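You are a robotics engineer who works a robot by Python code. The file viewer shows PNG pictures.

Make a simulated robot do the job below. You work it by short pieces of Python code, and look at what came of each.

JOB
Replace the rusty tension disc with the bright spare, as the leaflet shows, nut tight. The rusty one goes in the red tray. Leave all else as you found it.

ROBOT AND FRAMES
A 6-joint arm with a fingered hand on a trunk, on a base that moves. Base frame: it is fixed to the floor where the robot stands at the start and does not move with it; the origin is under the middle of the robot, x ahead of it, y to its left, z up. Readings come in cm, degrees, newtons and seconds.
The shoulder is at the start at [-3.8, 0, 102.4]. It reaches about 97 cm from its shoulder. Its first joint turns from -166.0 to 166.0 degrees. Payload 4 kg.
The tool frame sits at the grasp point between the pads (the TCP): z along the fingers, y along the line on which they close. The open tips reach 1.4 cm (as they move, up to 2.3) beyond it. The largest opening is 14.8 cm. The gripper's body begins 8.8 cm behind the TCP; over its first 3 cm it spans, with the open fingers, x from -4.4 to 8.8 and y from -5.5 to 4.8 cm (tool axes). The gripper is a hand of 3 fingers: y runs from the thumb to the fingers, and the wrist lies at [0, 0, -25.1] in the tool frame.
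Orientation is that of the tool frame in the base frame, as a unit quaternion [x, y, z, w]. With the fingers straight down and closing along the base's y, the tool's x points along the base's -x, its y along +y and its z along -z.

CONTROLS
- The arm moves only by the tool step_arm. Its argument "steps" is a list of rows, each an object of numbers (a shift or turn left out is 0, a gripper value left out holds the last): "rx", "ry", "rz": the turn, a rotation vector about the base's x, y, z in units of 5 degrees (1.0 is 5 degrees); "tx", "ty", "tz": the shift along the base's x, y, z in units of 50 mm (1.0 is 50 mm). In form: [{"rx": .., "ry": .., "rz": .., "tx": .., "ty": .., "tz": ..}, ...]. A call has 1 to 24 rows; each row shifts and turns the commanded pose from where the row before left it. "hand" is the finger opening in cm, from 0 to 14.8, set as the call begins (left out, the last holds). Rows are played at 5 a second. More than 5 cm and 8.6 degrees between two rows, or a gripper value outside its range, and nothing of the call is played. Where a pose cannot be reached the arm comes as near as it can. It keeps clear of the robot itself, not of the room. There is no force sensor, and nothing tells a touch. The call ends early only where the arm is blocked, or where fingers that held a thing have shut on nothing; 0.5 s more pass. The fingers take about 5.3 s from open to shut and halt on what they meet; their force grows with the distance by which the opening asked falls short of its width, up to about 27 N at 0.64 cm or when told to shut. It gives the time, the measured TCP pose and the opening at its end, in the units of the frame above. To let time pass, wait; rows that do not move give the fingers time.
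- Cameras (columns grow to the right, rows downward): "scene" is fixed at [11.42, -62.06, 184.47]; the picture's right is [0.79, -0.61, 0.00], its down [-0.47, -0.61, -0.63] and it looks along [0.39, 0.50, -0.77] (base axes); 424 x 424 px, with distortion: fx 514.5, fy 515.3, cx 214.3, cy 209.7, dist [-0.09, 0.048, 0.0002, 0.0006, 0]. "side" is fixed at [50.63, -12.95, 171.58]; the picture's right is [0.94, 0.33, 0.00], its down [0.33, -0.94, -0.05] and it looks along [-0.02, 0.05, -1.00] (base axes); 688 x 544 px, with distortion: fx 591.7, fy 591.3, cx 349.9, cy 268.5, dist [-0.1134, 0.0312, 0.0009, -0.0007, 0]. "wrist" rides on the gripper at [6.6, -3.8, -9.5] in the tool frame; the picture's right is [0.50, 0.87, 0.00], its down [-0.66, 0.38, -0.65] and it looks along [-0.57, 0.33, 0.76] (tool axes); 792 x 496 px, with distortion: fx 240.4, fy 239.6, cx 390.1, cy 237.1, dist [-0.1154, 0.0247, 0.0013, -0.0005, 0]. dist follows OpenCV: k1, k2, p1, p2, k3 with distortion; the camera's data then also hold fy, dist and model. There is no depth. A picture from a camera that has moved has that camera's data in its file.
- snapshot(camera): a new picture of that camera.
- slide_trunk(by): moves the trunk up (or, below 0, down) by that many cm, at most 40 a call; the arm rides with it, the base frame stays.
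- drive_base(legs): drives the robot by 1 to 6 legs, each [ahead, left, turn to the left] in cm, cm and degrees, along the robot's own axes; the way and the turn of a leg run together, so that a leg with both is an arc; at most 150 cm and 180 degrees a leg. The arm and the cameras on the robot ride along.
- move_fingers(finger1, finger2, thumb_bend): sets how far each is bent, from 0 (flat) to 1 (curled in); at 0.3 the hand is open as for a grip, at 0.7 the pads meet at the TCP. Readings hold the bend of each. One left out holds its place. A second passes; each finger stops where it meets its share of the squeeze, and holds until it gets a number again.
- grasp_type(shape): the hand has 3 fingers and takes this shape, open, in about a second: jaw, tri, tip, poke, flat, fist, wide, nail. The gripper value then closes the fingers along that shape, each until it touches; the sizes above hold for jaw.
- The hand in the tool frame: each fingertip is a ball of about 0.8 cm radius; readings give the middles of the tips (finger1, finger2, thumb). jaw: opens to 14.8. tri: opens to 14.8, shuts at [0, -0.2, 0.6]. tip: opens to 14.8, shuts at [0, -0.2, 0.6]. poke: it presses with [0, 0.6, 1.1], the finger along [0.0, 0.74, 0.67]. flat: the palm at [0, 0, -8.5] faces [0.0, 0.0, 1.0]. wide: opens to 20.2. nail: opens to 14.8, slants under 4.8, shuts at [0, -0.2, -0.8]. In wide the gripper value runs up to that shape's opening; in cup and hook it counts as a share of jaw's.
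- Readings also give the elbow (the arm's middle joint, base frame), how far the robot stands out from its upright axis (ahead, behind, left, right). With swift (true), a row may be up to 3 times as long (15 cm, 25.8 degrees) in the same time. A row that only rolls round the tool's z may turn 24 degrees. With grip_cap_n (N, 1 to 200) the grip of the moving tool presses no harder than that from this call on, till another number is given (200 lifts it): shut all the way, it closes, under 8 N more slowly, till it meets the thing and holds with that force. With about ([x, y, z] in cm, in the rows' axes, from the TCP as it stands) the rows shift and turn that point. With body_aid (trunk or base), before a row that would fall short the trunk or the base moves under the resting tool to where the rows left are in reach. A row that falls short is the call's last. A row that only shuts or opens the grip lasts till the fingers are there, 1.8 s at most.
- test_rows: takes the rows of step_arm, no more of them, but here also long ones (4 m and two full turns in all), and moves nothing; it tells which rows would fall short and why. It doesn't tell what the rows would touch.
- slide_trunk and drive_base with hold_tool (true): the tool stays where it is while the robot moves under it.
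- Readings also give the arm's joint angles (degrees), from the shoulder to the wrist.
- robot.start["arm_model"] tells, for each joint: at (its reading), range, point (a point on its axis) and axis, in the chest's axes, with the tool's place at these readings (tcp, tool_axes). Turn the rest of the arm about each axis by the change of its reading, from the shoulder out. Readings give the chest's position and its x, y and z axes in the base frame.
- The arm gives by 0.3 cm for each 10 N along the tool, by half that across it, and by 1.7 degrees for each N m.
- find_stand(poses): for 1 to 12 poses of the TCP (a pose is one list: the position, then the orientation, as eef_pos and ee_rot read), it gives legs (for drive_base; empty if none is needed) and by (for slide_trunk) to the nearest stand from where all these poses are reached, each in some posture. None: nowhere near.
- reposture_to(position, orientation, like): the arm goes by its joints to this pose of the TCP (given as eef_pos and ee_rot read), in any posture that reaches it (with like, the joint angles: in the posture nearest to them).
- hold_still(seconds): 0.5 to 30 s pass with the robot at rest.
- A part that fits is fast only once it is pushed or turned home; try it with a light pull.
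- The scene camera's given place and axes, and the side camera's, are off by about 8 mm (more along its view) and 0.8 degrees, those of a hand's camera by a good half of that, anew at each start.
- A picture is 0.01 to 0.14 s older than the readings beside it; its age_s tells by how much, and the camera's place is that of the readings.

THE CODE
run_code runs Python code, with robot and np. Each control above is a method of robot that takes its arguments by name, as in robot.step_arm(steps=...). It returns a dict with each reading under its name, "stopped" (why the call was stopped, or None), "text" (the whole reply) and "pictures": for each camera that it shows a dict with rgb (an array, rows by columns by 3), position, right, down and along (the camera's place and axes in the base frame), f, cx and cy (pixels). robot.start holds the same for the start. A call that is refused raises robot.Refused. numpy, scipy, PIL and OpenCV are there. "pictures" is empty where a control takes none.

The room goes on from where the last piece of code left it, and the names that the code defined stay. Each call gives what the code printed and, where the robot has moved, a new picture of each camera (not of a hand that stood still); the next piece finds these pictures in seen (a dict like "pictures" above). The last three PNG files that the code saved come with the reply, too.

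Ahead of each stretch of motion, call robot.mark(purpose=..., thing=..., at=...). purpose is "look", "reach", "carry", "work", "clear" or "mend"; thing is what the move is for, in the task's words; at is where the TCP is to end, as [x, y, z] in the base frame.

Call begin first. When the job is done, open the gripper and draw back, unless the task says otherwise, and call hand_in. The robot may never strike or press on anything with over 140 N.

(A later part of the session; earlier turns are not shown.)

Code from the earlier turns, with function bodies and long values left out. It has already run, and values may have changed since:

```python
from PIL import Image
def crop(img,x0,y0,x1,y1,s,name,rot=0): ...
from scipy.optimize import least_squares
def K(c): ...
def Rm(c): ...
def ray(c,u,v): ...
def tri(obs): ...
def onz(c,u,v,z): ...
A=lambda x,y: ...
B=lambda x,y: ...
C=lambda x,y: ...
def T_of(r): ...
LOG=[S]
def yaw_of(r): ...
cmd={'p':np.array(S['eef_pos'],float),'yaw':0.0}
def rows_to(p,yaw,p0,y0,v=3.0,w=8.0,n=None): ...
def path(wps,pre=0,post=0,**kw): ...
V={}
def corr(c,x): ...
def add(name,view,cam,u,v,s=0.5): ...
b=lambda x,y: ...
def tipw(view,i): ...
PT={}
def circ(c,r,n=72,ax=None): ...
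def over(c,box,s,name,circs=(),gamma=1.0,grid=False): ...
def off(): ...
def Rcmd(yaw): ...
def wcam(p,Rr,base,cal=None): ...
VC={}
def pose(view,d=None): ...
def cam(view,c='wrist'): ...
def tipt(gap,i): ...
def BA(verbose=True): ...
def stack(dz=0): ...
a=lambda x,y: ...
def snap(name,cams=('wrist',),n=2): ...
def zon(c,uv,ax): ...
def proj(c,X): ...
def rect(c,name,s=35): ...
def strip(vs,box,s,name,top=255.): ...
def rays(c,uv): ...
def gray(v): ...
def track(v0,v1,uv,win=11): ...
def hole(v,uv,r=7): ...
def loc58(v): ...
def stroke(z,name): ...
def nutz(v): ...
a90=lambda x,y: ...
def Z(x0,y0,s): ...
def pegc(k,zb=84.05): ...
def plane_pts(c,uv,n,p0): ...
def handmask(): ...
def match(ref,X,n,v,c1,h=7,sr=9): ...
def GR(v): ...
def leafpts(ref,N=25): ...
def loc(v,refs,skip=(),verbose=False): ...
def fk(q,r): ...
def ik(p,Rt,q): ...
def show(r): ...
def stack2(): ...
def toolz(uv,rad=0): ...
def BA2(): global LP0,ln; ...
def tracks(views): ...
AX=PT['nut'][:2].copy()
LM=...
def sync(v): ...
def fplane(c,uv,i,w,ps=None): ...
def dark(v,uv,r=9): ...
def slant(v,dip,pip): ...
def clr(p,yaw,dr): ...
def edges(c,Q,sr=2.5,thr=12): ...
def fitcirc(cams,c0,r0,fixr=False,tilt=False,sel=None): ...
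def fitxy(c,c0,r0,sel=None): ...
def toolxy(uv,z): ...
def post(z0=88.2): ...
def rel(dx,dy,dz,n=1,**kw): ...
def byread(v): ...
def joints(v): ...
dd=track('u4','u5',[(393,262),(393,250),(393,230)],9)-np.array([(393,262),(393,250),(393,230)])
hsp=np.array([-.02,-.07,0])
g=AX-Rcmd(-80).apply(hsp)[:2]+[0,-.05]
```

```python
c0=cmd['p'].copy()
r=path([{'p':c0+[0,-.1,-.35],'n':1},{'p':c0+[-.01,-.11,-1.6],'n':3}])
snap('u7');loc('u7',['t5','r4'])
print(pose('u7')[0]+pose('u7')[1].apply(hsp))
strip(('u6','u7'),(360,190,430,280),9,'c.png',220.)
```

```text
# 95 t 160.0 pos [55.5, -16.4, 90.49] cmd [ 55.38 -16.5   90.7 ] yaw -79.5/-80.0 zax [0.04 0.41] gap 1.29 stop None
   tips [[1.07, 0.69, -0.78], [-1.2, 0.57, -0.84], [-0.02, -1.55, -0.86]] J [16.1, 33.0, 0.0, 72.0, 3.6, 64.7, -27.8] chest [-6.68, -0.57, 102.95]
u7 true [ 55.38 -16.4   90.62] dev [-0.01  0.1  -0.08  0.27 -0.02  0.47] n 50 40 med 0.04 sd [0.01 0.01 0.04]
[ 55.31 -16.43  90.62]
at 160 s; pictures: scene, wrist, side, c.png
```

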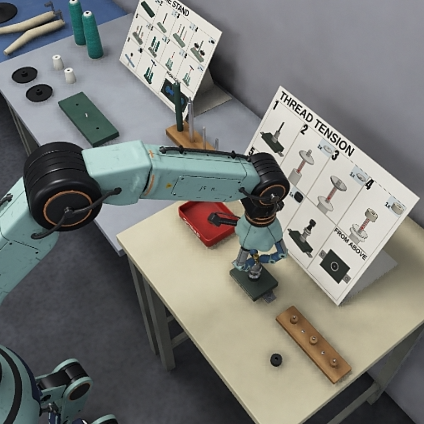

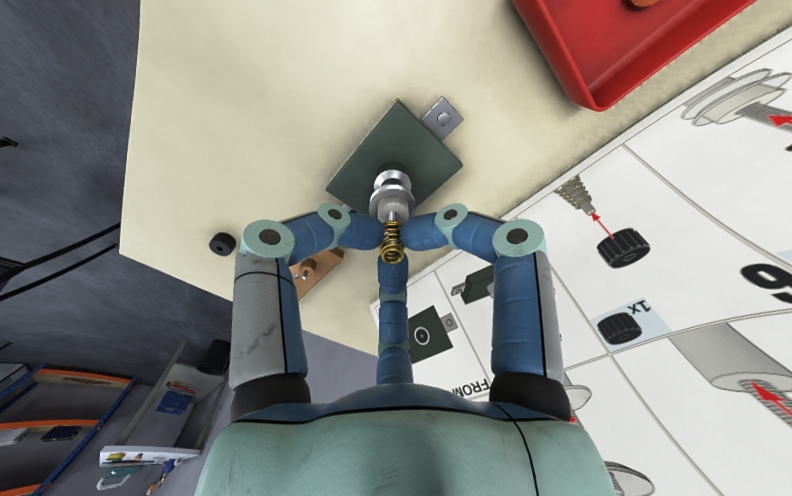

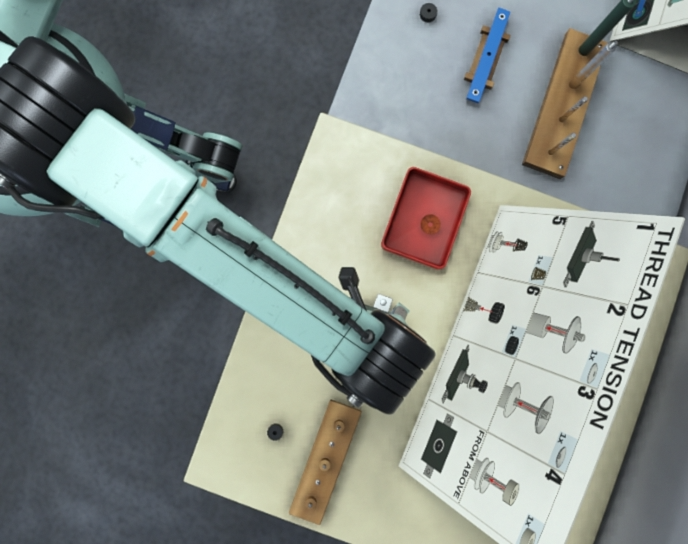

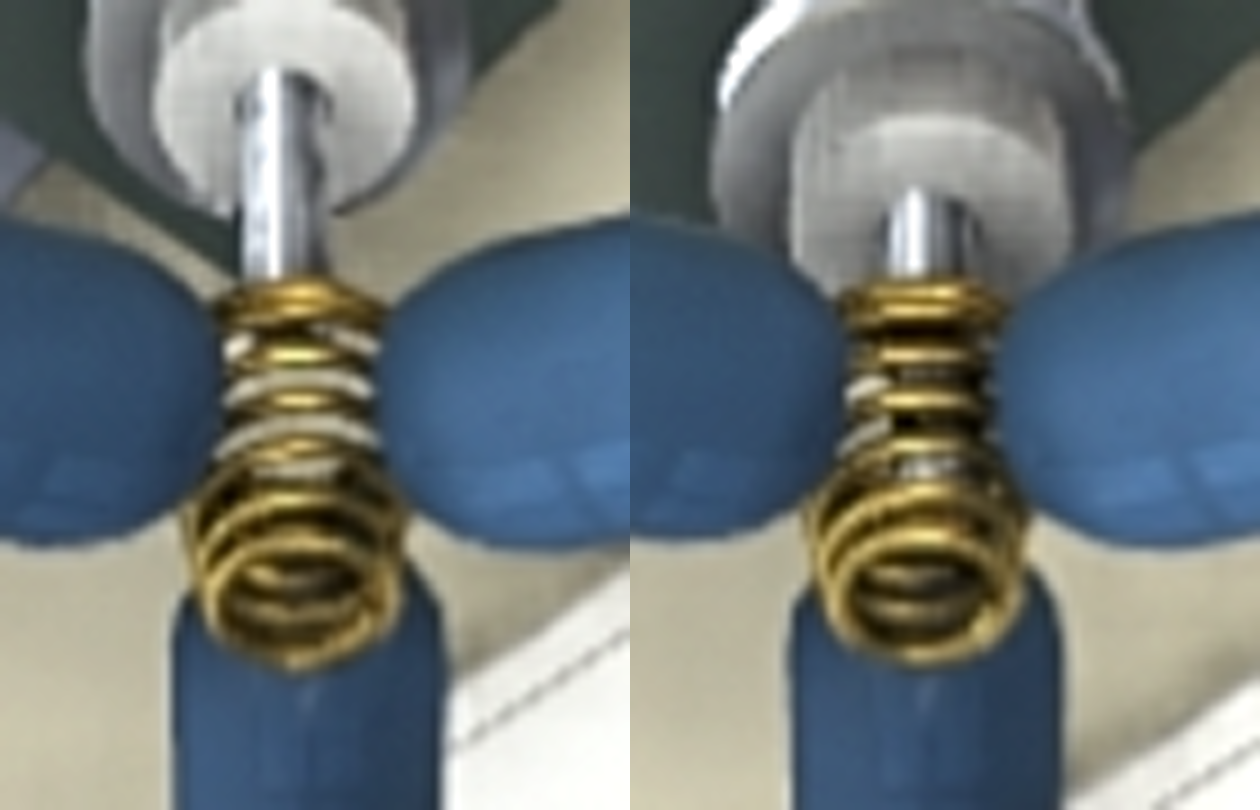

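```python
c0=cmd['p'].copy()
r=path([{'p':c0+[.04,.04,-.45],'n':1},{'p':c0+[.03,.04,-1.66],'n':3}])
snap('u8');loc('u8',['r1','t6'])
robot.mark(purpose='clear',thing='spring',at=[*AX,92.8])
r=path([],post=3,hand=3.2)
snap('u9');loc('u9',['r1','t6'])
over(cam('u9'),(360,175,430,290),9,'a.png',stack2())
NP=tri([(cam(v),*hole(v,uv)) for v,uv in[('w7',(393,236)),('w8',(392,212)),('p1',(240,182)),('p2',(231,193)),('t1',(318,308))]]);print(NP)
```

```text
# 96 t 161.1 pos [55.5, -16.26, 88.84] cmd [ 55.41 -16.46  89.04] yaw -79.5/-80.0 zax [0.04 0.41] gap 1.3 stop None
   tips [[1.19, 0.62, -0.83], [-1.2, 0.57, -0.84], [0.02, -1.52, -0.79]] J [15.9, 34.2, 0.0, 72.5, 3.6, 63.0, -27.7] chest [-6.69, -0.56, 102.96]
u8 true [ 55.54 -16.33  89.06] dev [ 0.13  0.13  0.02  0.28 -0.02  0.52] n 54 46 med 0.04 sd [0.01 0.01 0.04]
# 97 t 162.6 pos [55.57, -16.34, 88.85] cmd [ 55.41 -16.46  89.04] yaw -79.5/-80.0 zax [-0.03  0.32] gap 3.14 stop None
   tips [[2.14, 1.12, -0.82], [-2.0, 1.2, -0.81], [0.02, -2.43, -0.8]] J [15.9, 34.2, 0.0, 72.6, 3.6, 62.9, -27.7] chest [-6.68, -0.57, 102.95]
u9 true [ 55.53 -16.32  88.98] dev [ 0.12  0.14 -0.06  0.26  0.03  0.5 ] n 54 46 med 0.04 sd [0.01 0.01 0.04]
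(array([ 46.59, -34.2 ,  83.21]), [0.04, 0.03, 0.1, 0.13, 0.19])
at 163 s; pictures: scene, wrist, side, a.png
```

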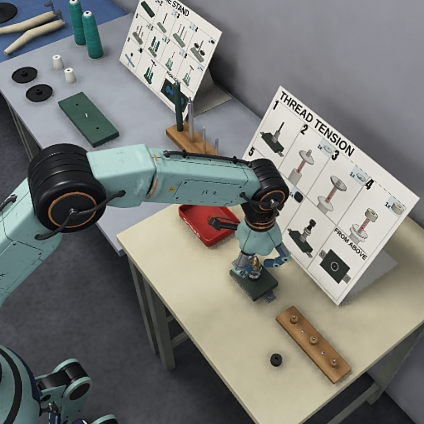

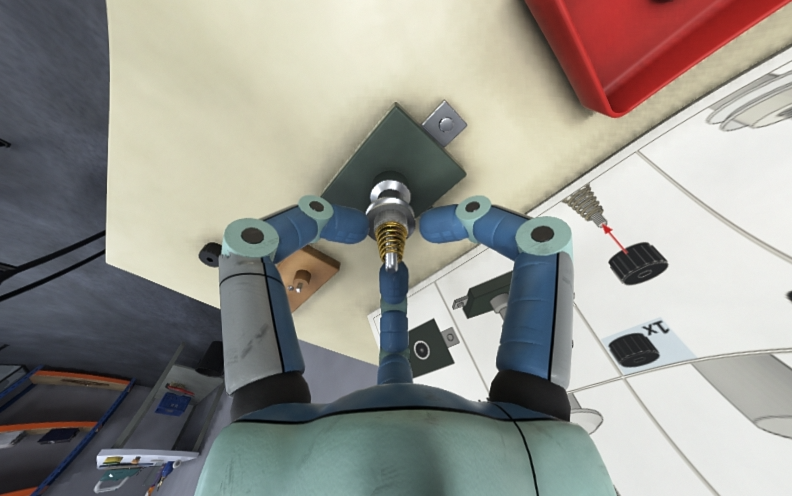

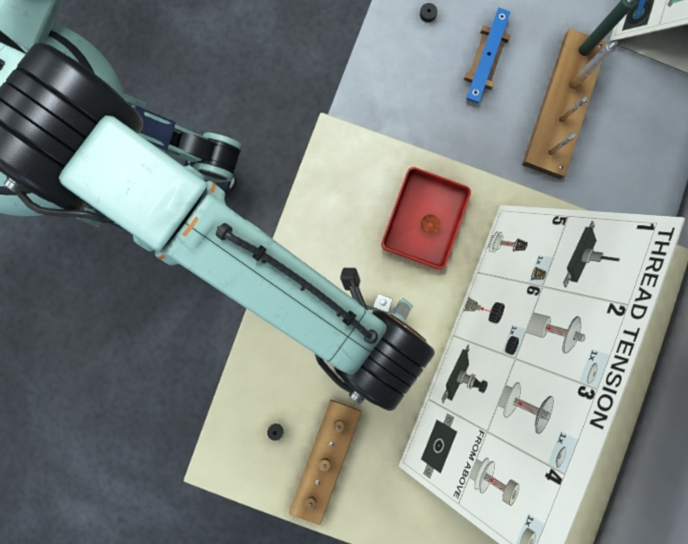

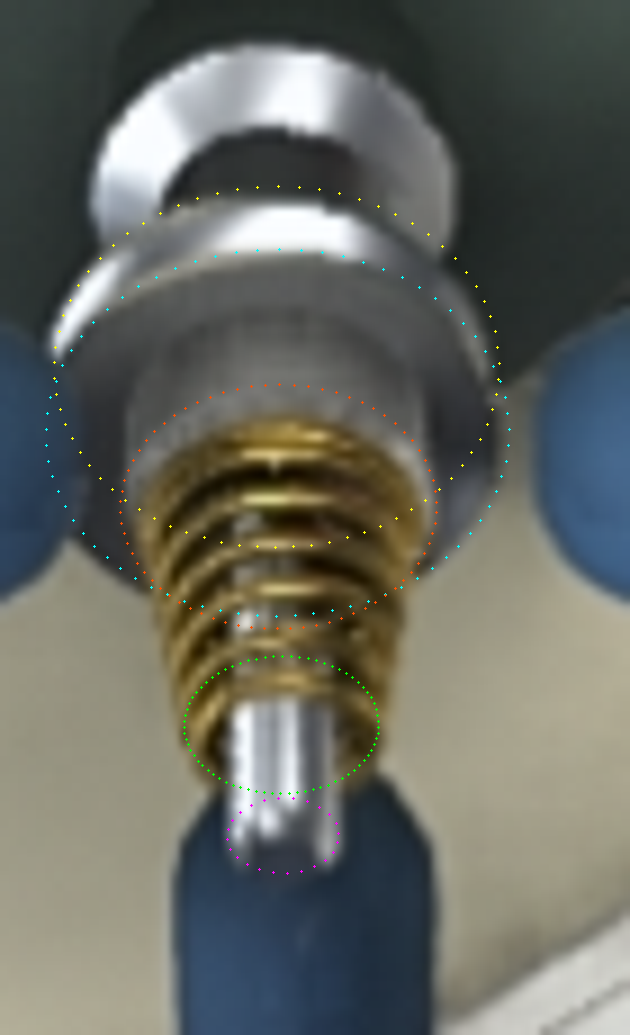

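```python
for v in('v11','v13','v14'): loc(v,['v6','v2'])
for v,k in(('v6',1),('v11',2),('v13',3),('v14',4)):
    h=hole(v,(394,237));print(v,onz(cam(v),*h,PT['nut'][2]+.0917*k),zon(cam(v),h,AX))
N0=np.mean([onz(cam(v),*hole(v,uv),83.35) for v,uv in[('w7',(393,236)),('w8',(392,212))]],0);print(N0)
cmd['p']=cmd['p']+[.05,.1,0]
r=path([{'p':[*AX,92.7],'v':1.3}])
robot.mark(purpose='reach',thing='nut',at=[*N0[:2],82.25])
r=path([{'p':[51.5,-22.5,92.5],'yaw':-46,'w':8.5},{'p':[47.3,-32,88],'yaw':12,'w':8.5},{'p':[*N0[:2],85.2],'yaw':25},{'p':[*N0[:2],83.9],'n':1}],hand=3.5)
snap('n1',('wrist','scene','side'));byread('n1')
try: loc('n1',['w1','w2','w8'],verbose=True)
except Exception as e: print(e);byread('n1')
over(cam('n1'),(345,175,445,285),8,'a.png',[circ(N0,1.1),circ(N0-[0,0,1.4],1.1),circ(N0,.3,24)],.7)
```

```text
v11 true [ 55.3  -16.42  92.32] dev [ 0.02 -0.12 -0.18  0.15  0.39 -0.13] n 47 35 med 0.09 sd [0.01 0.01 0.02]
v13 true [ 55.27 -16.4   92.38] dev [-0.01 -0.1  -0.39  0.23  0.21 -0.42] n 48 35 med 0.08 sd [0.02 0.02 0.03]
v14 true [ 55.41 -16.39  92.43] dev [ 0.13 -0.09 -0.43  0.02 -0.02 -0.77] n 44 33 med 0.09 sd [0.01 0.01 0.02]
v6 [ 55.3  -16.41  92.29] [ 55.3  -16.38  92.25]
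v11 [ 55.32 -16.4   92.38] [ 55.32 -16.38  92.35]
v13 [ 55.32 -16.41  92.47] [ 55.32 -16.38  92.43]
v14 [ 55.33 -16.39  92.56] [ 55.33 -16.38  92.55]
[ 46.52 -34.09  83.35]
# 98 t 163.6 pos [55.29, -16.2, 92.55] cmd [ 55.33 -16.38  92.7 ] yaw -79.6/-80.0 zax [0.04 0.41] gap 3.16 stop None
   tips [[2.14, 1.12, -0.82], [-2.0, 1.2, -0.81], [0.02, -2.43, -0.8]] J [16.1, 31.6, 0.0, 71.0, 3.5, 67.0, -27.6] chest [-6.69, -0.57, 102.95]
# 99 t 166.8 pos [46.58, -34.07, 83.65] cmd [ 46.52 -34.09  83.9 ] yaw 25.5/25.0 zax [-0.36  0.04] gap 3.36 stop None
   tips [[2.19, 1.21, -0.82], [-2.21, 1.3, -0.77], [0.08, -2.48, -0.8]] J [34.8, 38.1, 0.0, 77.2, 7.2, 56.3, -153.9] chest [-6.65, -0.57, 102.96]
[('L', [-0.0, -0.0]), ('L', [-0.1, 0.0]), ('L', [0.0, -0.0])]
n1 true [ 46.62 -34.16  83.81] dev [ 0.1  -0.06 -0.09  0.04  0.36  0.53] n 3 3 med 0.02 sd [0.28 0.12 0.07]
at 167 s; pictures: scene, wrist, side, a.png
```

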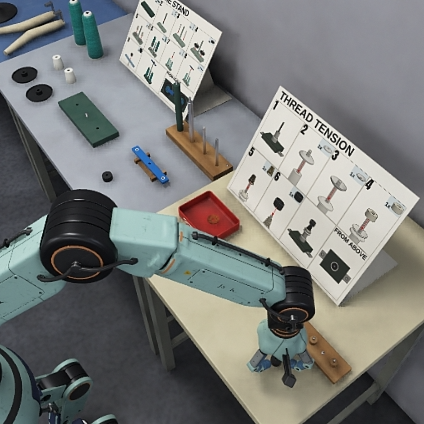

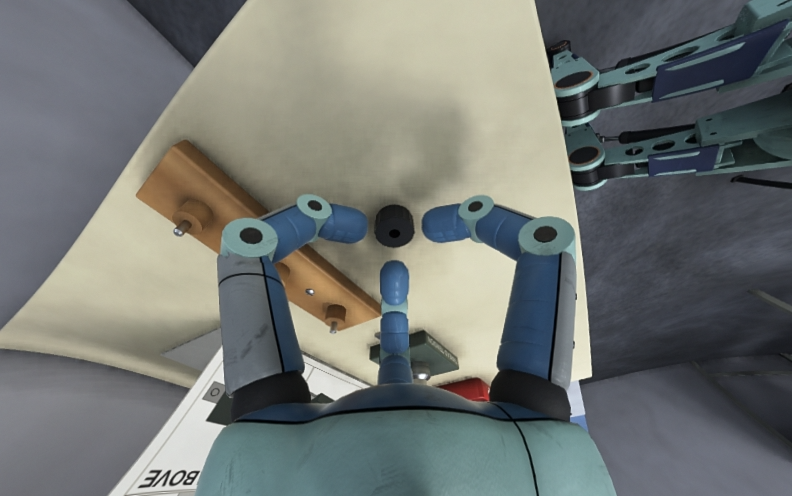

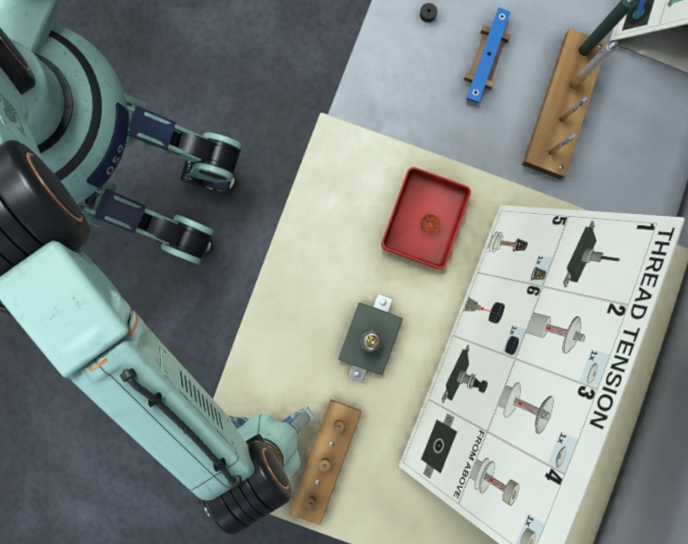

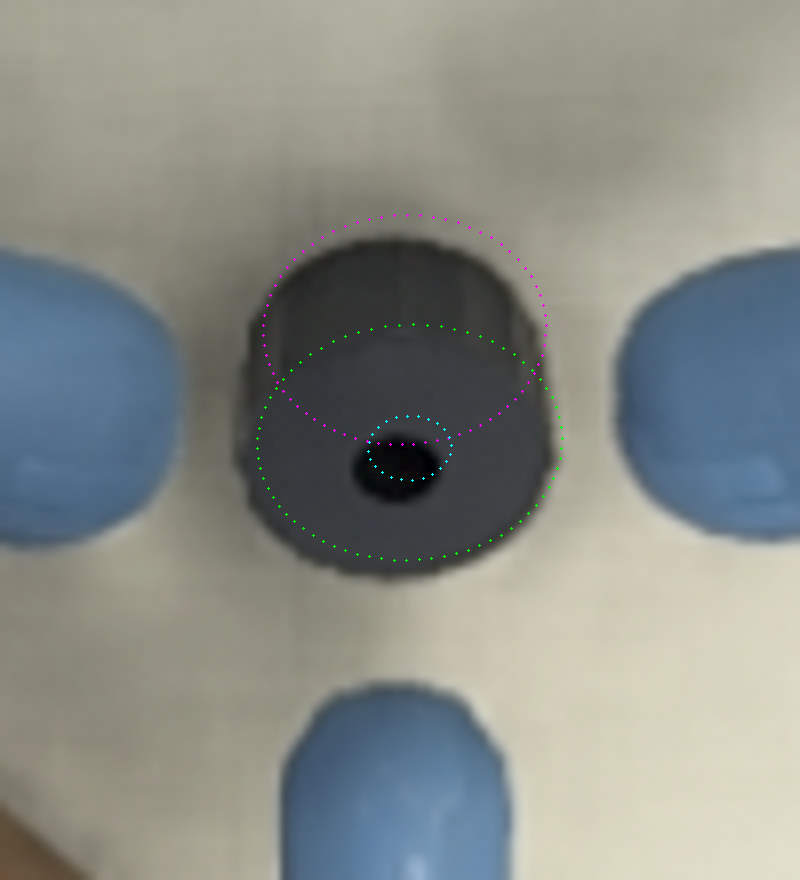

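```python
LM['b_fr']=PT['b_nr']+PT['b_fl']-PT['b_nl'];LM['peg1']=2*PT['peg2']-PT['peg3']
over(cam('n1'),(125,130,470,390),4.5,'a.png',[np.vstack([circ(LM[k],.04,6) for k in LM])],.8)
print({k:np.round((proj(cam('n1'),LM[k])[0]+.5-[125,130])*4.5) for k in LM})
```

```text
{'bs1': array([834., 724.]), 'bs2': array([524., 501.]), 'b_fl': array([966., 902.]), 'b_nl': array([1158.,  833.]), 'b_nr': array([203.,  57.]), 'c_fl': array([1290., 1128.]), 'c_fr': array([1106., 1031.]), 'c_nl': array([1509., 1074.]), 'c_nr': array([1358.,  958.]), 'scr1': array([1411., 1083.]), 'scr2': array([1194.,  938.]), 'peg2': array([647., 720.]), 'peg3': array([234., 443.]), 't1n': array([1459., 1074.]), 't1f': array([1388., 1091.]), 't2n': array([1213.,  896.]), 't2f': array([1128.,  925.]), 'b_fr': array([ 36., 285.]), 'peg1': array([940., 901.])}
at 167 s; pictures: a.png
```

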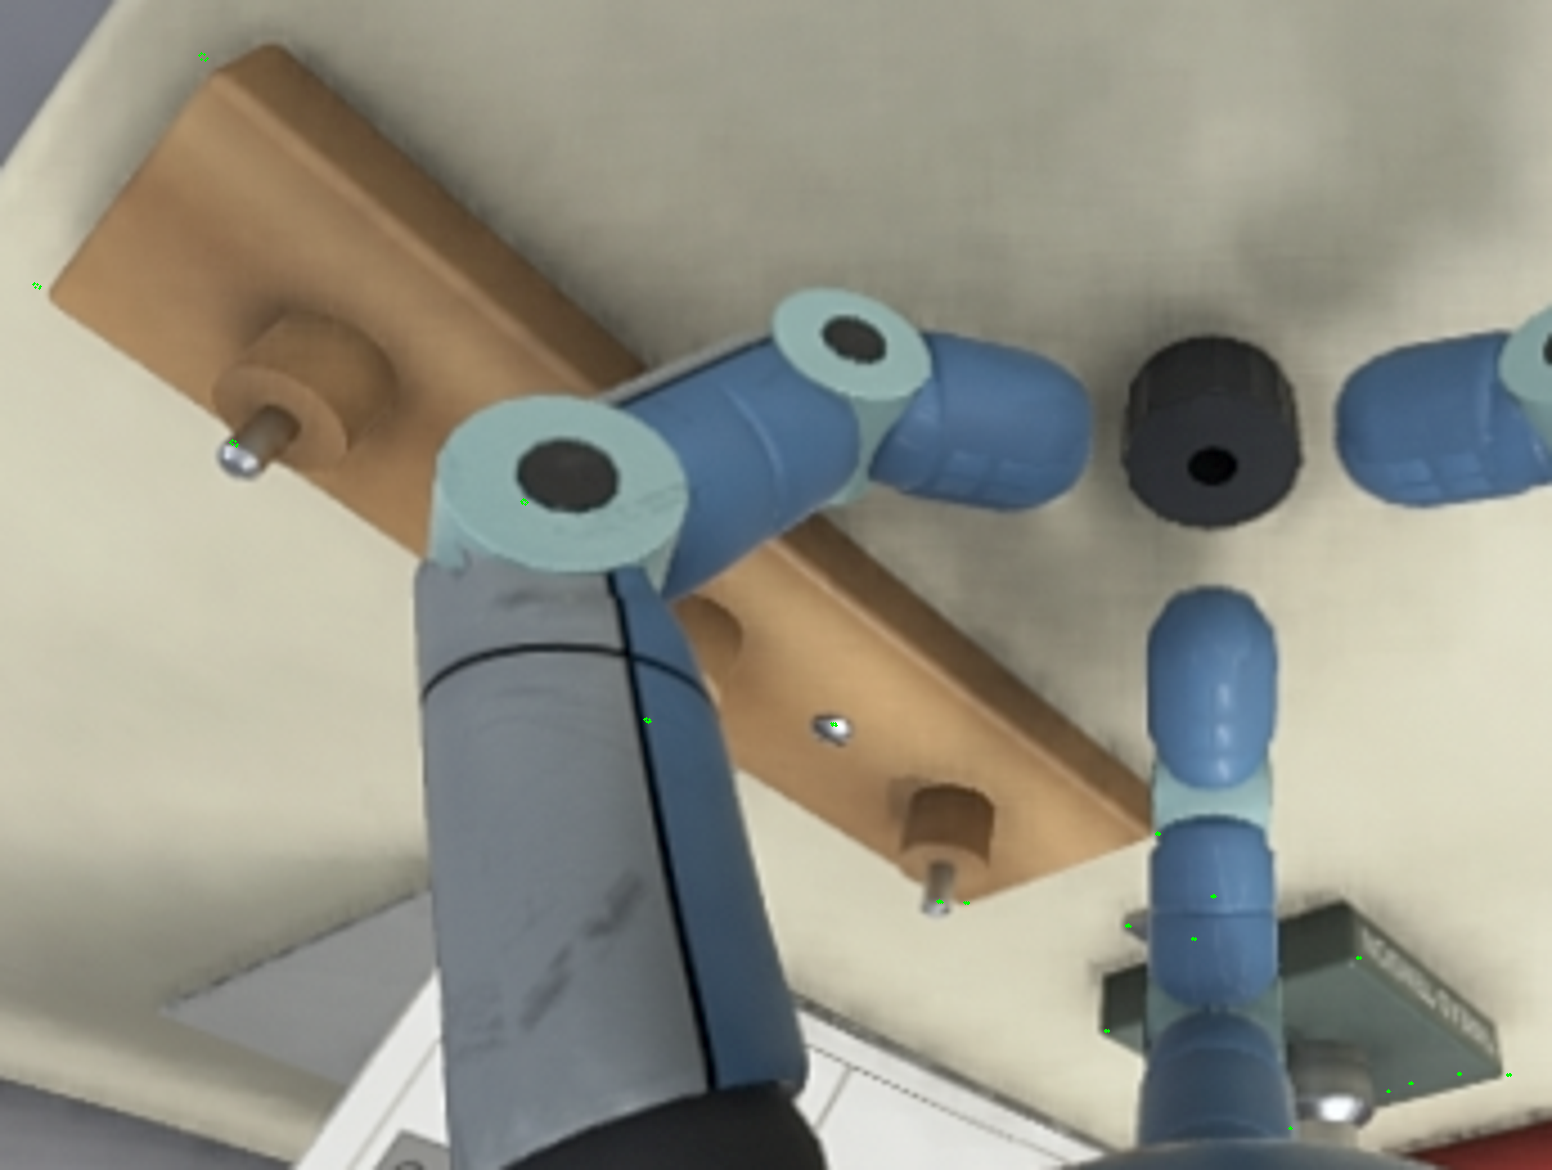

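```python
zn=Z(125,130,4.5)
ob={'b_nr':(211,76),'b_fr':(48,297),'peg3':(239,456),'bs1':(831,729),'peg1':(936,905),'c_fr':(1102,1032),'c_nl':(1503,1075),'c_nr':(1355,959)}
d0=VC['n1'].copy()
s=least_squares(lambda d:np.r_[((proj(wcam(*pose('n1',d),V['n1']['wrist']),[LM[k] for k in ob])-[zn(*q) for q in ob.values()])/.6).ravel(),(d-d0)/[.3,.3,.3,.15,.15,.15]],d0);VC['n1']=s.x
pn=pose('n1')[0];nn=onz(cam('n1'),*hole('n1',(394,233)),83.35);print(pn,s.x,nn)
del LM['b_fr'],LM['peg1']
d=nn-pn
assert np.linalg.norm(d[:2])<.4
r=rel(d[0],d[1],82.3-pn[2],n=2)
snap('n2')
r=path([],post=4,hand=1.5,grip_cap_n=10)
snap('n3')
robot.mark(purpose='carry',thing='nut',at=[*AX,91.5])
r=rel(0,0,1.6,n=2)
snap('n4')
strip(('n2','n3','n4'),(355,200,435,285),7,'c.png',140.)
```

```text
[ 46.41 -34.29  83.88] [-0.12 -0.2  -0.02  0.01  0.34  0.51] [ 46.52 -34.07  83.35]
# 100 t 167.5 pos [46.49, -34.08, 82.14] cmd [ 46.64 -33.87  82.32] yaw 25.4/25.0 zax [-0.36  0.04] gap 3.36 stop None
   tips [[2.19, 1.21, -0.82], [-2.21, 1.3, -0.77], [0.08, -2.48, -0.8]] J [34.5, 39.3, 0.0, 77.8, 7.3, 54.5, -153.7] chest [-6.67, -0.57, 102.95]
# 101 t 169.2 pos [46.5, -34.08, 82.17] cmd [ 46.64 -33.87  82.32] yaw 25.4/25.0 zax [-0.25  0.06] gap 2.0 stop None
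   tips [[1.43, 0.79, -0.94], [-1.44, 0.65, -0.99], [0.02, -1.79, -0.85]] J [34.5, 39.2, 0.0, 77.9, 7.4, 54.4, -153.7] chest [-6.68, -0.57, 102.95]
# 102 t 170.0 pos [46.59, -33.99, 83.87] cmd [ 46.64 -33.87  83.92] yaw 25.3/25.0 zax [-0.25  0.06] gap 2.0 stop None
   tips [[1.43, 0.79, -0.94], [-1.44, 0.65, -0.99], [0.02, -1.79, -0.85]] J [34.6, 37.8, 0.0, 77.4, 7.2, 56.3, -153.6] chest [-6.68, -0.57, 102.95]
at 170 s; pictures: scene, wrist, side, c.png
```

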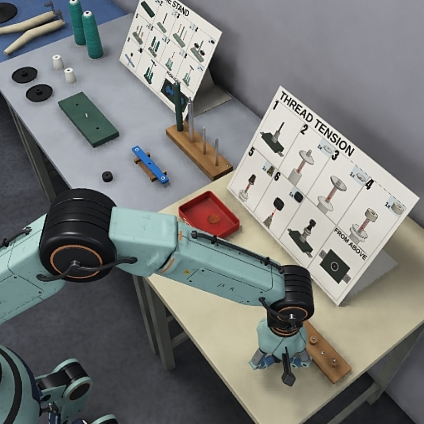

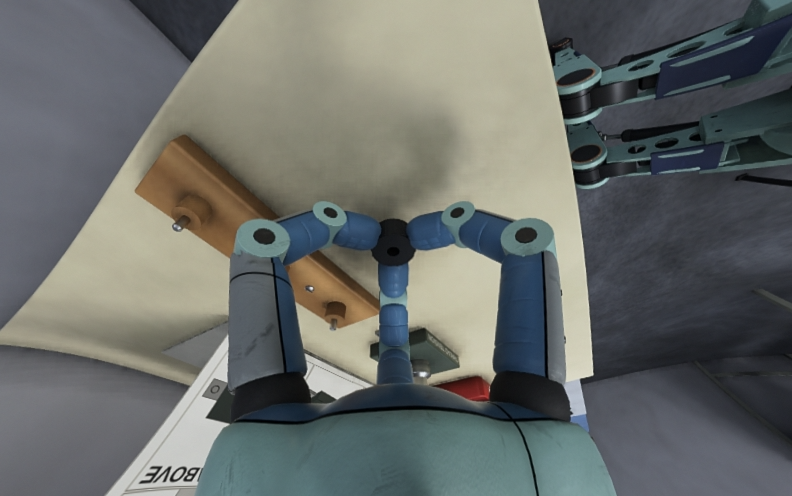

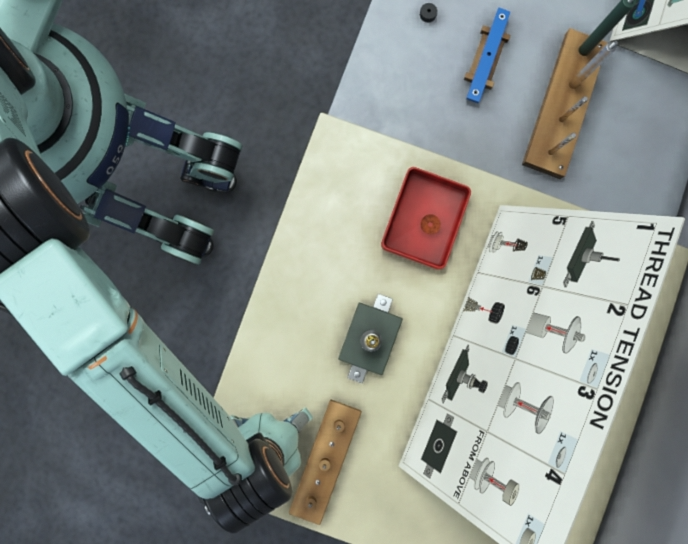

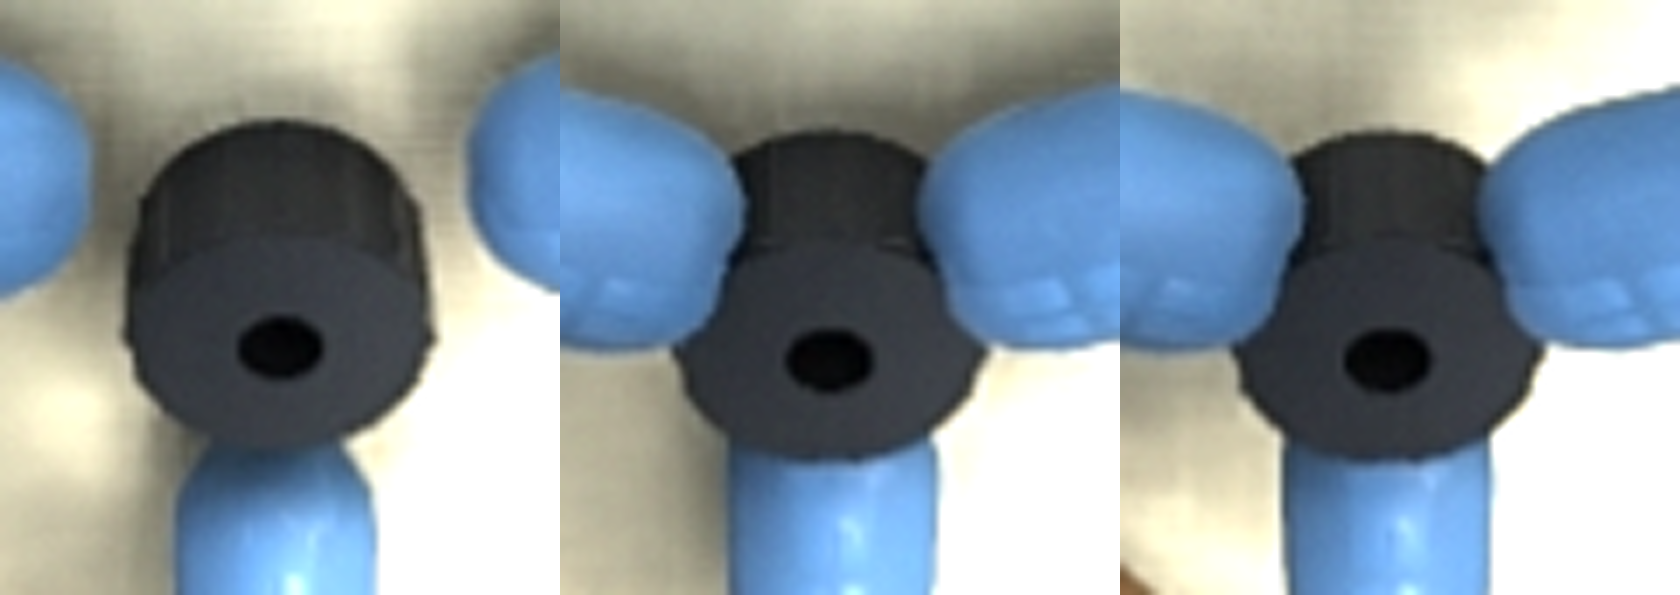

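```python
snap('n5',('wrist','scene','side'))
Image.fromarray(V['n5']['wrist']['rgb']).save('a.png')
crop(V['n5']['wrist']['rgb'],340,200,450,300,8,'b.png')
crop(V['n5']['scene']['rgb'],0,0,424,424,2,'c.png')
print(hole('n5',(392.6,251.0)))
for z in (-1.2,-1.1,-1.0,-0.9): print(z, toolxy((392.6,251.0),z), toolxy((394.6,249.1),z))
print(LOG[-1]['text'])
```

```text
[392.77 250.97]
-1.2 [-0.07 -0.06 -1.2 ] [ 0.1  -0.04 -1.2 ]
-1.1 [-0.15 -0.01 -1.1 ] [ 0.02  0.01 -1.1 ]
-1.0 [-0.24  0.04 -1.  ] [-0.06  0.06 -1.  ]
-0.9 [-0.32  0.09 -0.9 ] [-0.14  0.11 -0.9 ]
clock: 170.0
eef_pos: [46.59, -33.99, 83.87]
ee_rot: [-0.219, 0.976, 0.001, -0.002]
finger_gap: 2.0
shape: nail
bend: [0.71, 0.72, 0.58]
fingertips: [[1.43, 0.79, -0.94], [-1.44, 0.65, -0.99], [0.02, -1.79, -0.85]]
joint angles: [34.6, 37.8, 0.0, 77.4, 7.2, 56.3, -153.6]
elbow: [22.32, -15.31, 125.17]
joints allow a turn about the tool's z of: [320.0, -20.0]
trunk travel left (down, up): [-17.4, 14.3]
robot x, y, heading: [-0.18, -0.56, -0.1]
stands out: [52.6, 31.3, 35.6, 42.6]
chest position: [-6.68, -0.57, 102.95]
chest axes: [[0.9822, 0.0, -0.1878], [0.0, 1.0, 0.0], [0.1878, 0.0, 0.9822]]
at 170 s; pictures: a.png, b.png, c.png
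```

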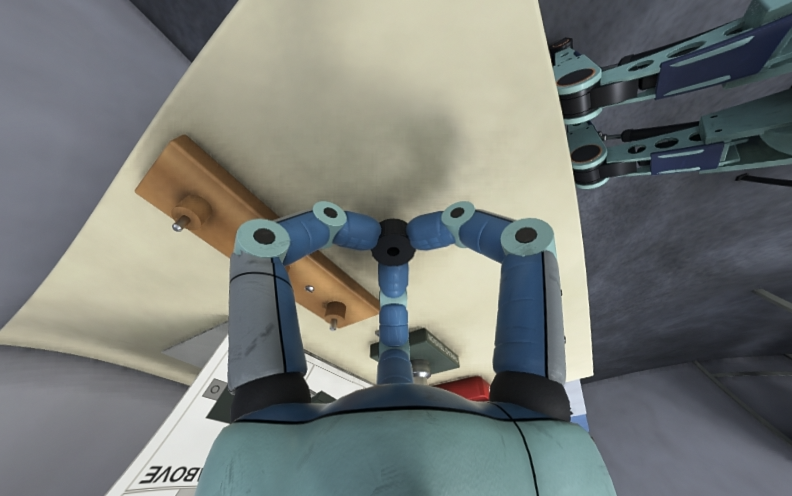

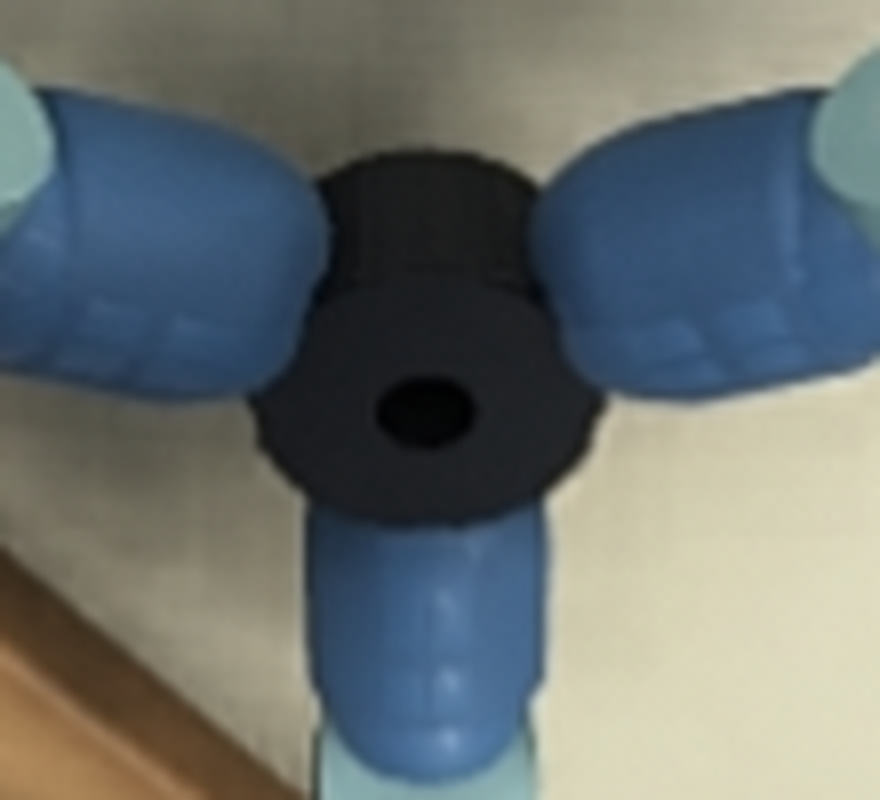

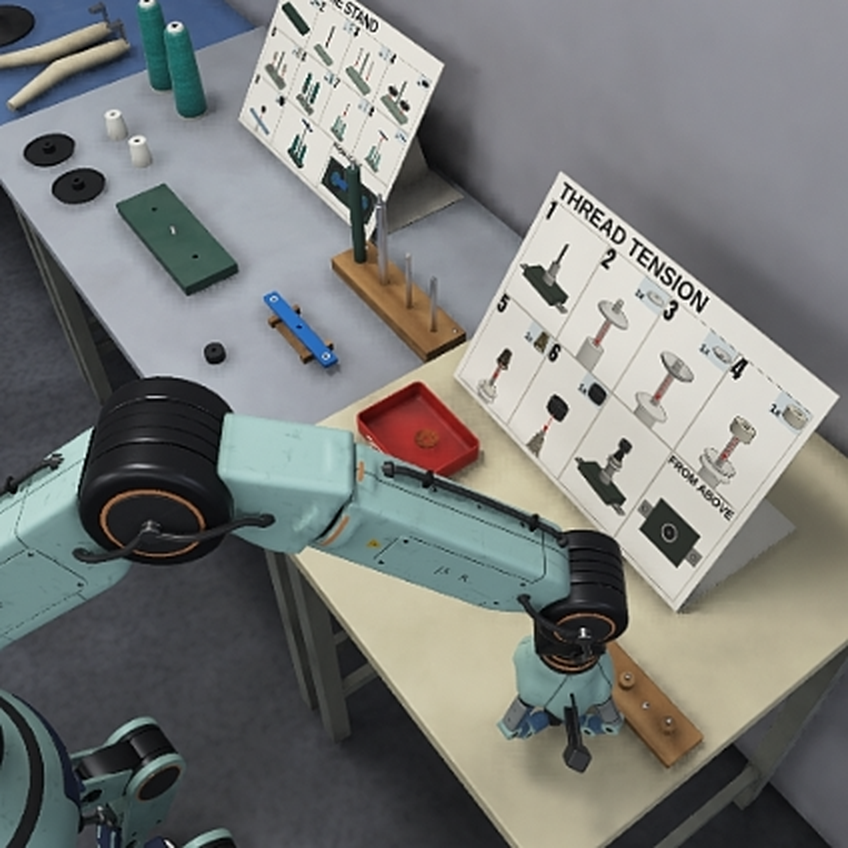

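```python
strip(['n2','n3','n5'],(355,205,435,280),6,'a.png',top=140.)
for v in ['n1','n2','n3','n4','n5']:
    print(v,V[v]['cmd'],V[v]['r']['eef_pos'],V[v]['r']['fingertips'],hole(v,(393,250)))
from scipy.ndimage import map_coordinates
def prof(v,p0,p1,n=None,w=2):
    g=gray(v).astype(float);p0=np.array(p0,float);p1=np.array(p1,float);L=np.linalg.norm(p1-p0);t=np.arange(0,L+.01,1);d=(p1-p0)/L;nn=np.array([-d[1],d[0]])
    return np.mean([map_coordinates(g,[(p0[1]+d[1]*t+k*nn[1]),(p0[0]+d[0]*t+k*nn[0])],order=1) for k in range(-w,w+1)],0)
for v in ['n2','n3','n5']:
    u=int(round(hole(v,(393,250))[0]))
    print(v,np.round(prof(v,(u,212),(u,272))).astype(int).tolist())
```

```text
n1 (array([ 46.52, -34.09,  83.9 ]), 25) [46.58, -34.07, 83.65] [[2.19, 1.21, -0.82], [-2.21, 1.3, -0.77], [0.08, -2.48, -0.8]] [394.1  233.15]
n2 (array([ 46.64, -33.87,  82.32]), 25) [46.49, -34.08, 82.14] [[2.19, 1.21, -0.82], [-2.21, 1.3, -0.77], [0.08, -2.48, -0.8]] [394.63 249.19]
n3 (array([ 46.64, -33.87,  82.32]), 25) [46.5, -34.08, 82.17] [[1.43, 0.79, -0.94], [-1.44, 0.65, -0.99], [0.02, -1.79, -0.85]] [393.05 250.96]
n4 (array([ 46.64, -33.87,  83.92]), 25) [46.59, -33.99, 83.87] [[1.43, 0.79, -0.94], [-1.44, 0.65, -0.99], [0.02, -1.79, -0.85]] [392.81 250.97]
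n5 (array([ 46.64, -33.87,  83.92]), 25) [46.59, -33.99, 83.87] [[1.43, 0.79, -0.94], [-1.44, 0.65, -0.99], [0.02, -1.79, -0.85]] [392.77 250.97]
n2 [93, 90, 88, 86, 80, 36, 20, 23, 24, 23, 24, 26, 26, 27, 27, 27, 27, 27, 28, 29, 28, 29, 32, 33, 33, 32, 33, 33, 32, 32, 32, 33, 33, 15, 3, 3, 3, 4, 5, 6, 5, 9, 27, 34, 35, 35, 34, 35, 35, 35, 36, 35, 34, 35, 40, 44, 49, 55, 62, 69, 76]
n3 [74, 70, 65, 61, 61, 59, 43, 21, 20, 22, 22, 23, 24, 24, 25, 26, 26, 26, 27, 26, 26, 26, 28, 29, 29, 29, 29, 30, 30, 31, 30, 31, 31, 32, 30, 11, 2, 3, 3, 5, 6, 6, 5, 10, 27, 33, 33, 33, 33, 33, 33, 33, 32, 38, 62, 77, 78, 81, 84, 88, 91]
n5 [103, 104, 103, 102, 104, 101, 74, 32, 26, 29, 28, 29, 29, 29, 29, 29, 28, 28, 28, 28, 28, 25, 29, 29, 29, 29, 28, 29, 30, 30, 31, 31, 30, 31, 29, 11, 2, 3, 4, 5, 6, 7, 6, 10, 26, 32, 32, 32, 32, 32, 32, 32, 30, 38, 63, 78, 80, 81, 85, 88, 92]
at 170 s; pictures: a.png
```

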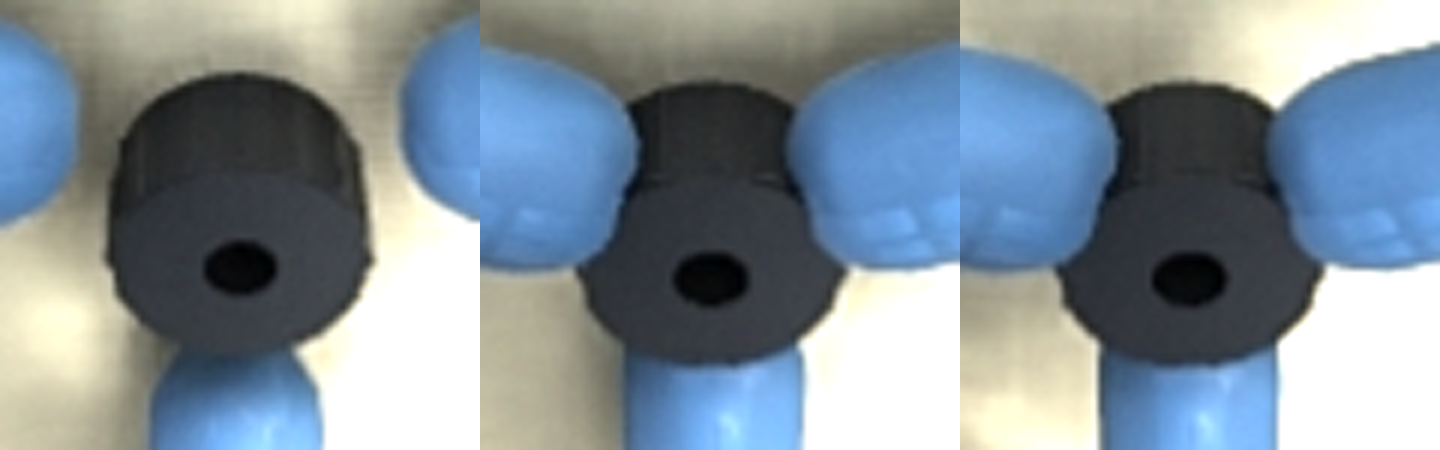

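```python
off=toolxy(hole('n5',(393,251)),-1.13);print(off)
ow=Rcmd(58).apply([off[0],off[1],0]);print(ow)
tgt=np.array([55.32,-16.40])-ow[:2];print(tgt)
robot.mark(purpose='carry',thing='nut',at=[float(tgt[0]),float(tgt[1]),91.4])
c=tgt+[0.12,0.2]
r=path([{'p':[46.9,-33.3,86.2],'yaw':27,'n':2},{'p':[48.2,-30.6,90.0],'yaw':33,'n':2},{'p':[50.6,-25.8,92.8],'yaw':42,'n':2},{'p':[53.6,-19.8,93.6],'yaw':52,'n':3},{'p':[c[0]-.3,c[1]-.6,93.4],'yaw':57,'n':2},{'p':[*c,93.0],'yaw':58,'n':1},{'p':[*c,92.5],'yaw':58,'n':2}],post=1)
snap('n6');loc('n6',['v6','v2']);print(hole('n6',(393,251)))
Image.fromarray(V['n6']['wrist']['rgb']).save('a.png')
over(cam('n6'),(340,150,450,290),7,'b.png',post(),gamma=.7)
```

```text
[-0.12 -0.02 -1.13]
[0.08 0.09 0.  ]
[ 55.24 -16.49]
# 103 t 173.3 pos [55.33, -16.3, 92.49] cmd [ 55.36 -16.29  92.5 ] yaw 58.6/58.0 zax [ 0.01 -0.26] gap 1.95 stop None
   tips [[1.38, 0.75, -0.89], [-1.38, 0.64, -0.96], [0.02, -1.79, -0.85]] J [15.8, 31.8, 0.0, 70.9, 2.9, 66.9, -165.1] chest [-6.68, -0.56, 102.95]
n6 true [ 55.34 -16.35  92.58] dev [-0.02 -0.05  0.08 -0.21  0.01  0.64] n 47 35 med 0.05 sd [0.01 0.01 0.02]
[392.63 250.44]
at 173 s; pictures: scene, wrist, side, a.png, b.png
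```

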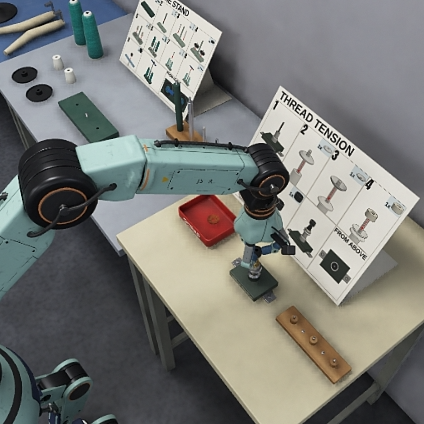

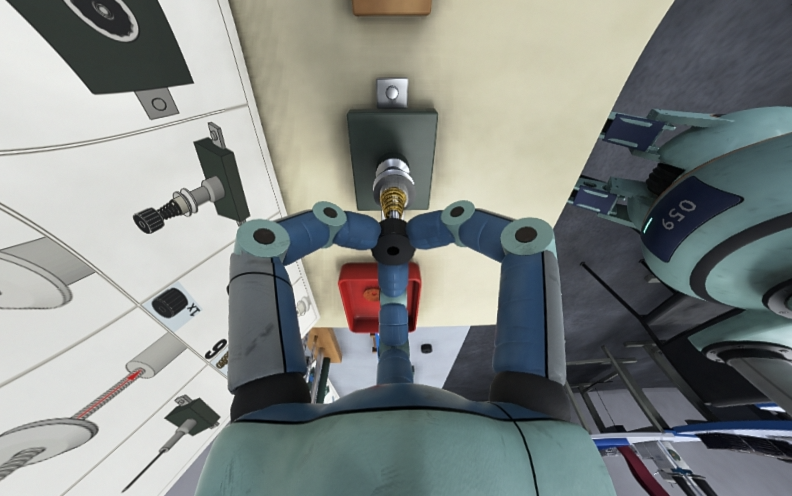

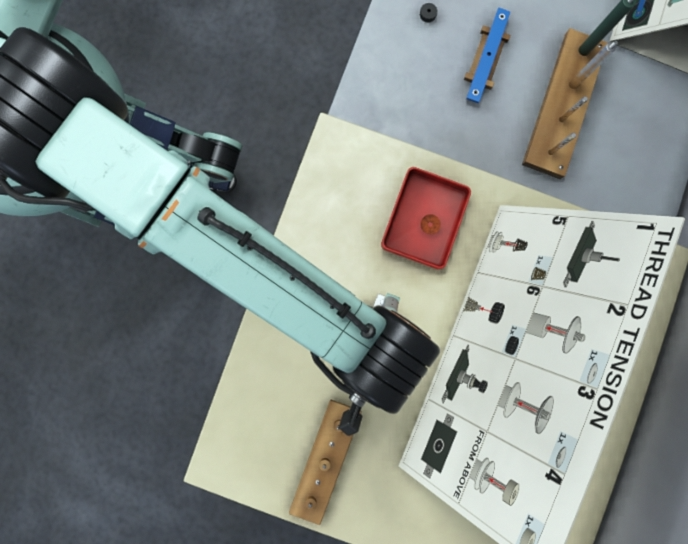

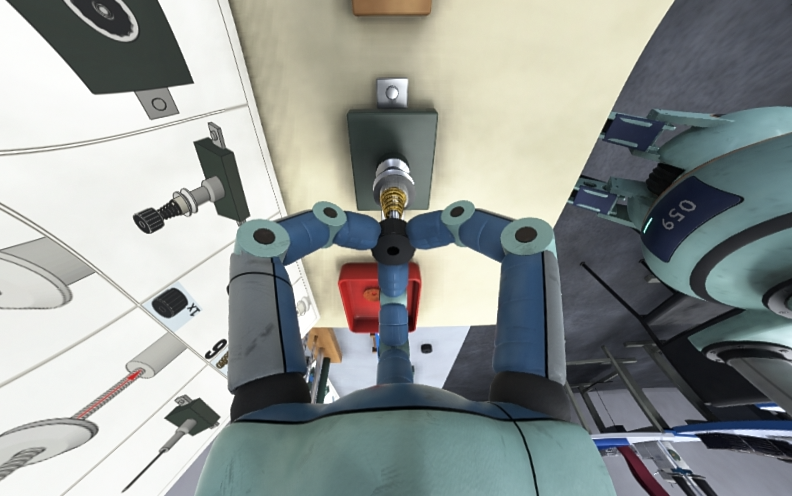

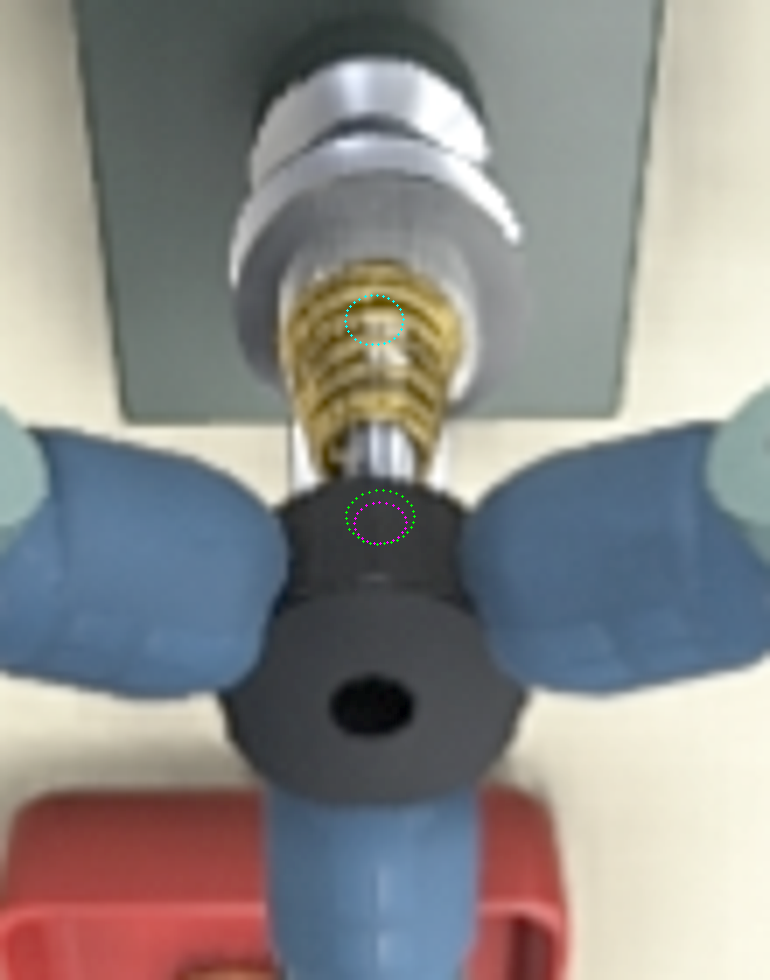

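```python
h=hole('n6',(393,251));c6=cam('n6')
for dz in (1.0,1.1,1.2): print(dz,onz(c6,*h,pose('n6')[0][2]+dz))
strip(['n5','n6'],(355,205,435,280),8,'a.png',top=110.)
for v in ['n5','n6']:
    u=int(round(hole(v,(393,250))[0]))
    print(v,np.round(prof(v,(u,212),(u,272))).astype(int).tolist())
for v in ['v6','v11','v13','v14','v2','v3']: print(v,pose(v)[0],V[v]['cmd'][1],hole(v,(394,240)))
```

```text
1.0 [ 55.43 -16.16  93.58]
1.1 [ 55.43 -16.26  93.68]
1.2 [ 55.43 -16.35  93.78]
n5 [103, 104, 103, 102, 104, 101, 74, 32, 26, 29, 28, 29, 29, 29, 29, 29, 28, 28, 28, 28, 28, 25, 29, 29, 29, 29, 28, 29, 30, 30, 31, 31, 30, 31, 29, 11, 2, 3, 4, 5, 6, 7, 6, 10, 26, 32, 32, 32, 32, 32, 32, 32, 30, 38, 63, 78, 80, 81, 85, 88, 92]
n6 [132, 140, 139, 128, 112, 96, 39, 29, 32, 32, 32, 32, 31, 31, 31, 30, 30, 30, 30, 31, 43, 35, 36, 39, 40, 39, 39, 38, 39, 39, 40, 40, 40, 40, 26, 8, 3, 3, 3, 4, 4, 3, 7, 31, 44, 46, 45, 45, 46, 44, 45, 44, 45, 59, 72, 76, 79, 82, 85, 89, 92]
v6 [ 55.4  -16.22  92.06] 58 [395.55 235.8 ]
v11 [ 55.3  -16.42  92.32] 58 [393.48 236.73]
v13 [ 55.27 -16.4   92.38] 58 [392.93 236.6 ]
v14 [ 55.41 -16.39  92.43] 58 [395.37 237.3 ]
v2 [ 55.27 -16.45  92.08] -272 [392.94 238.07]
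v3 [ 55.3  -16.43  91.94] -272 [393.39 239.44]
at 173 s; pictures: a.png
```

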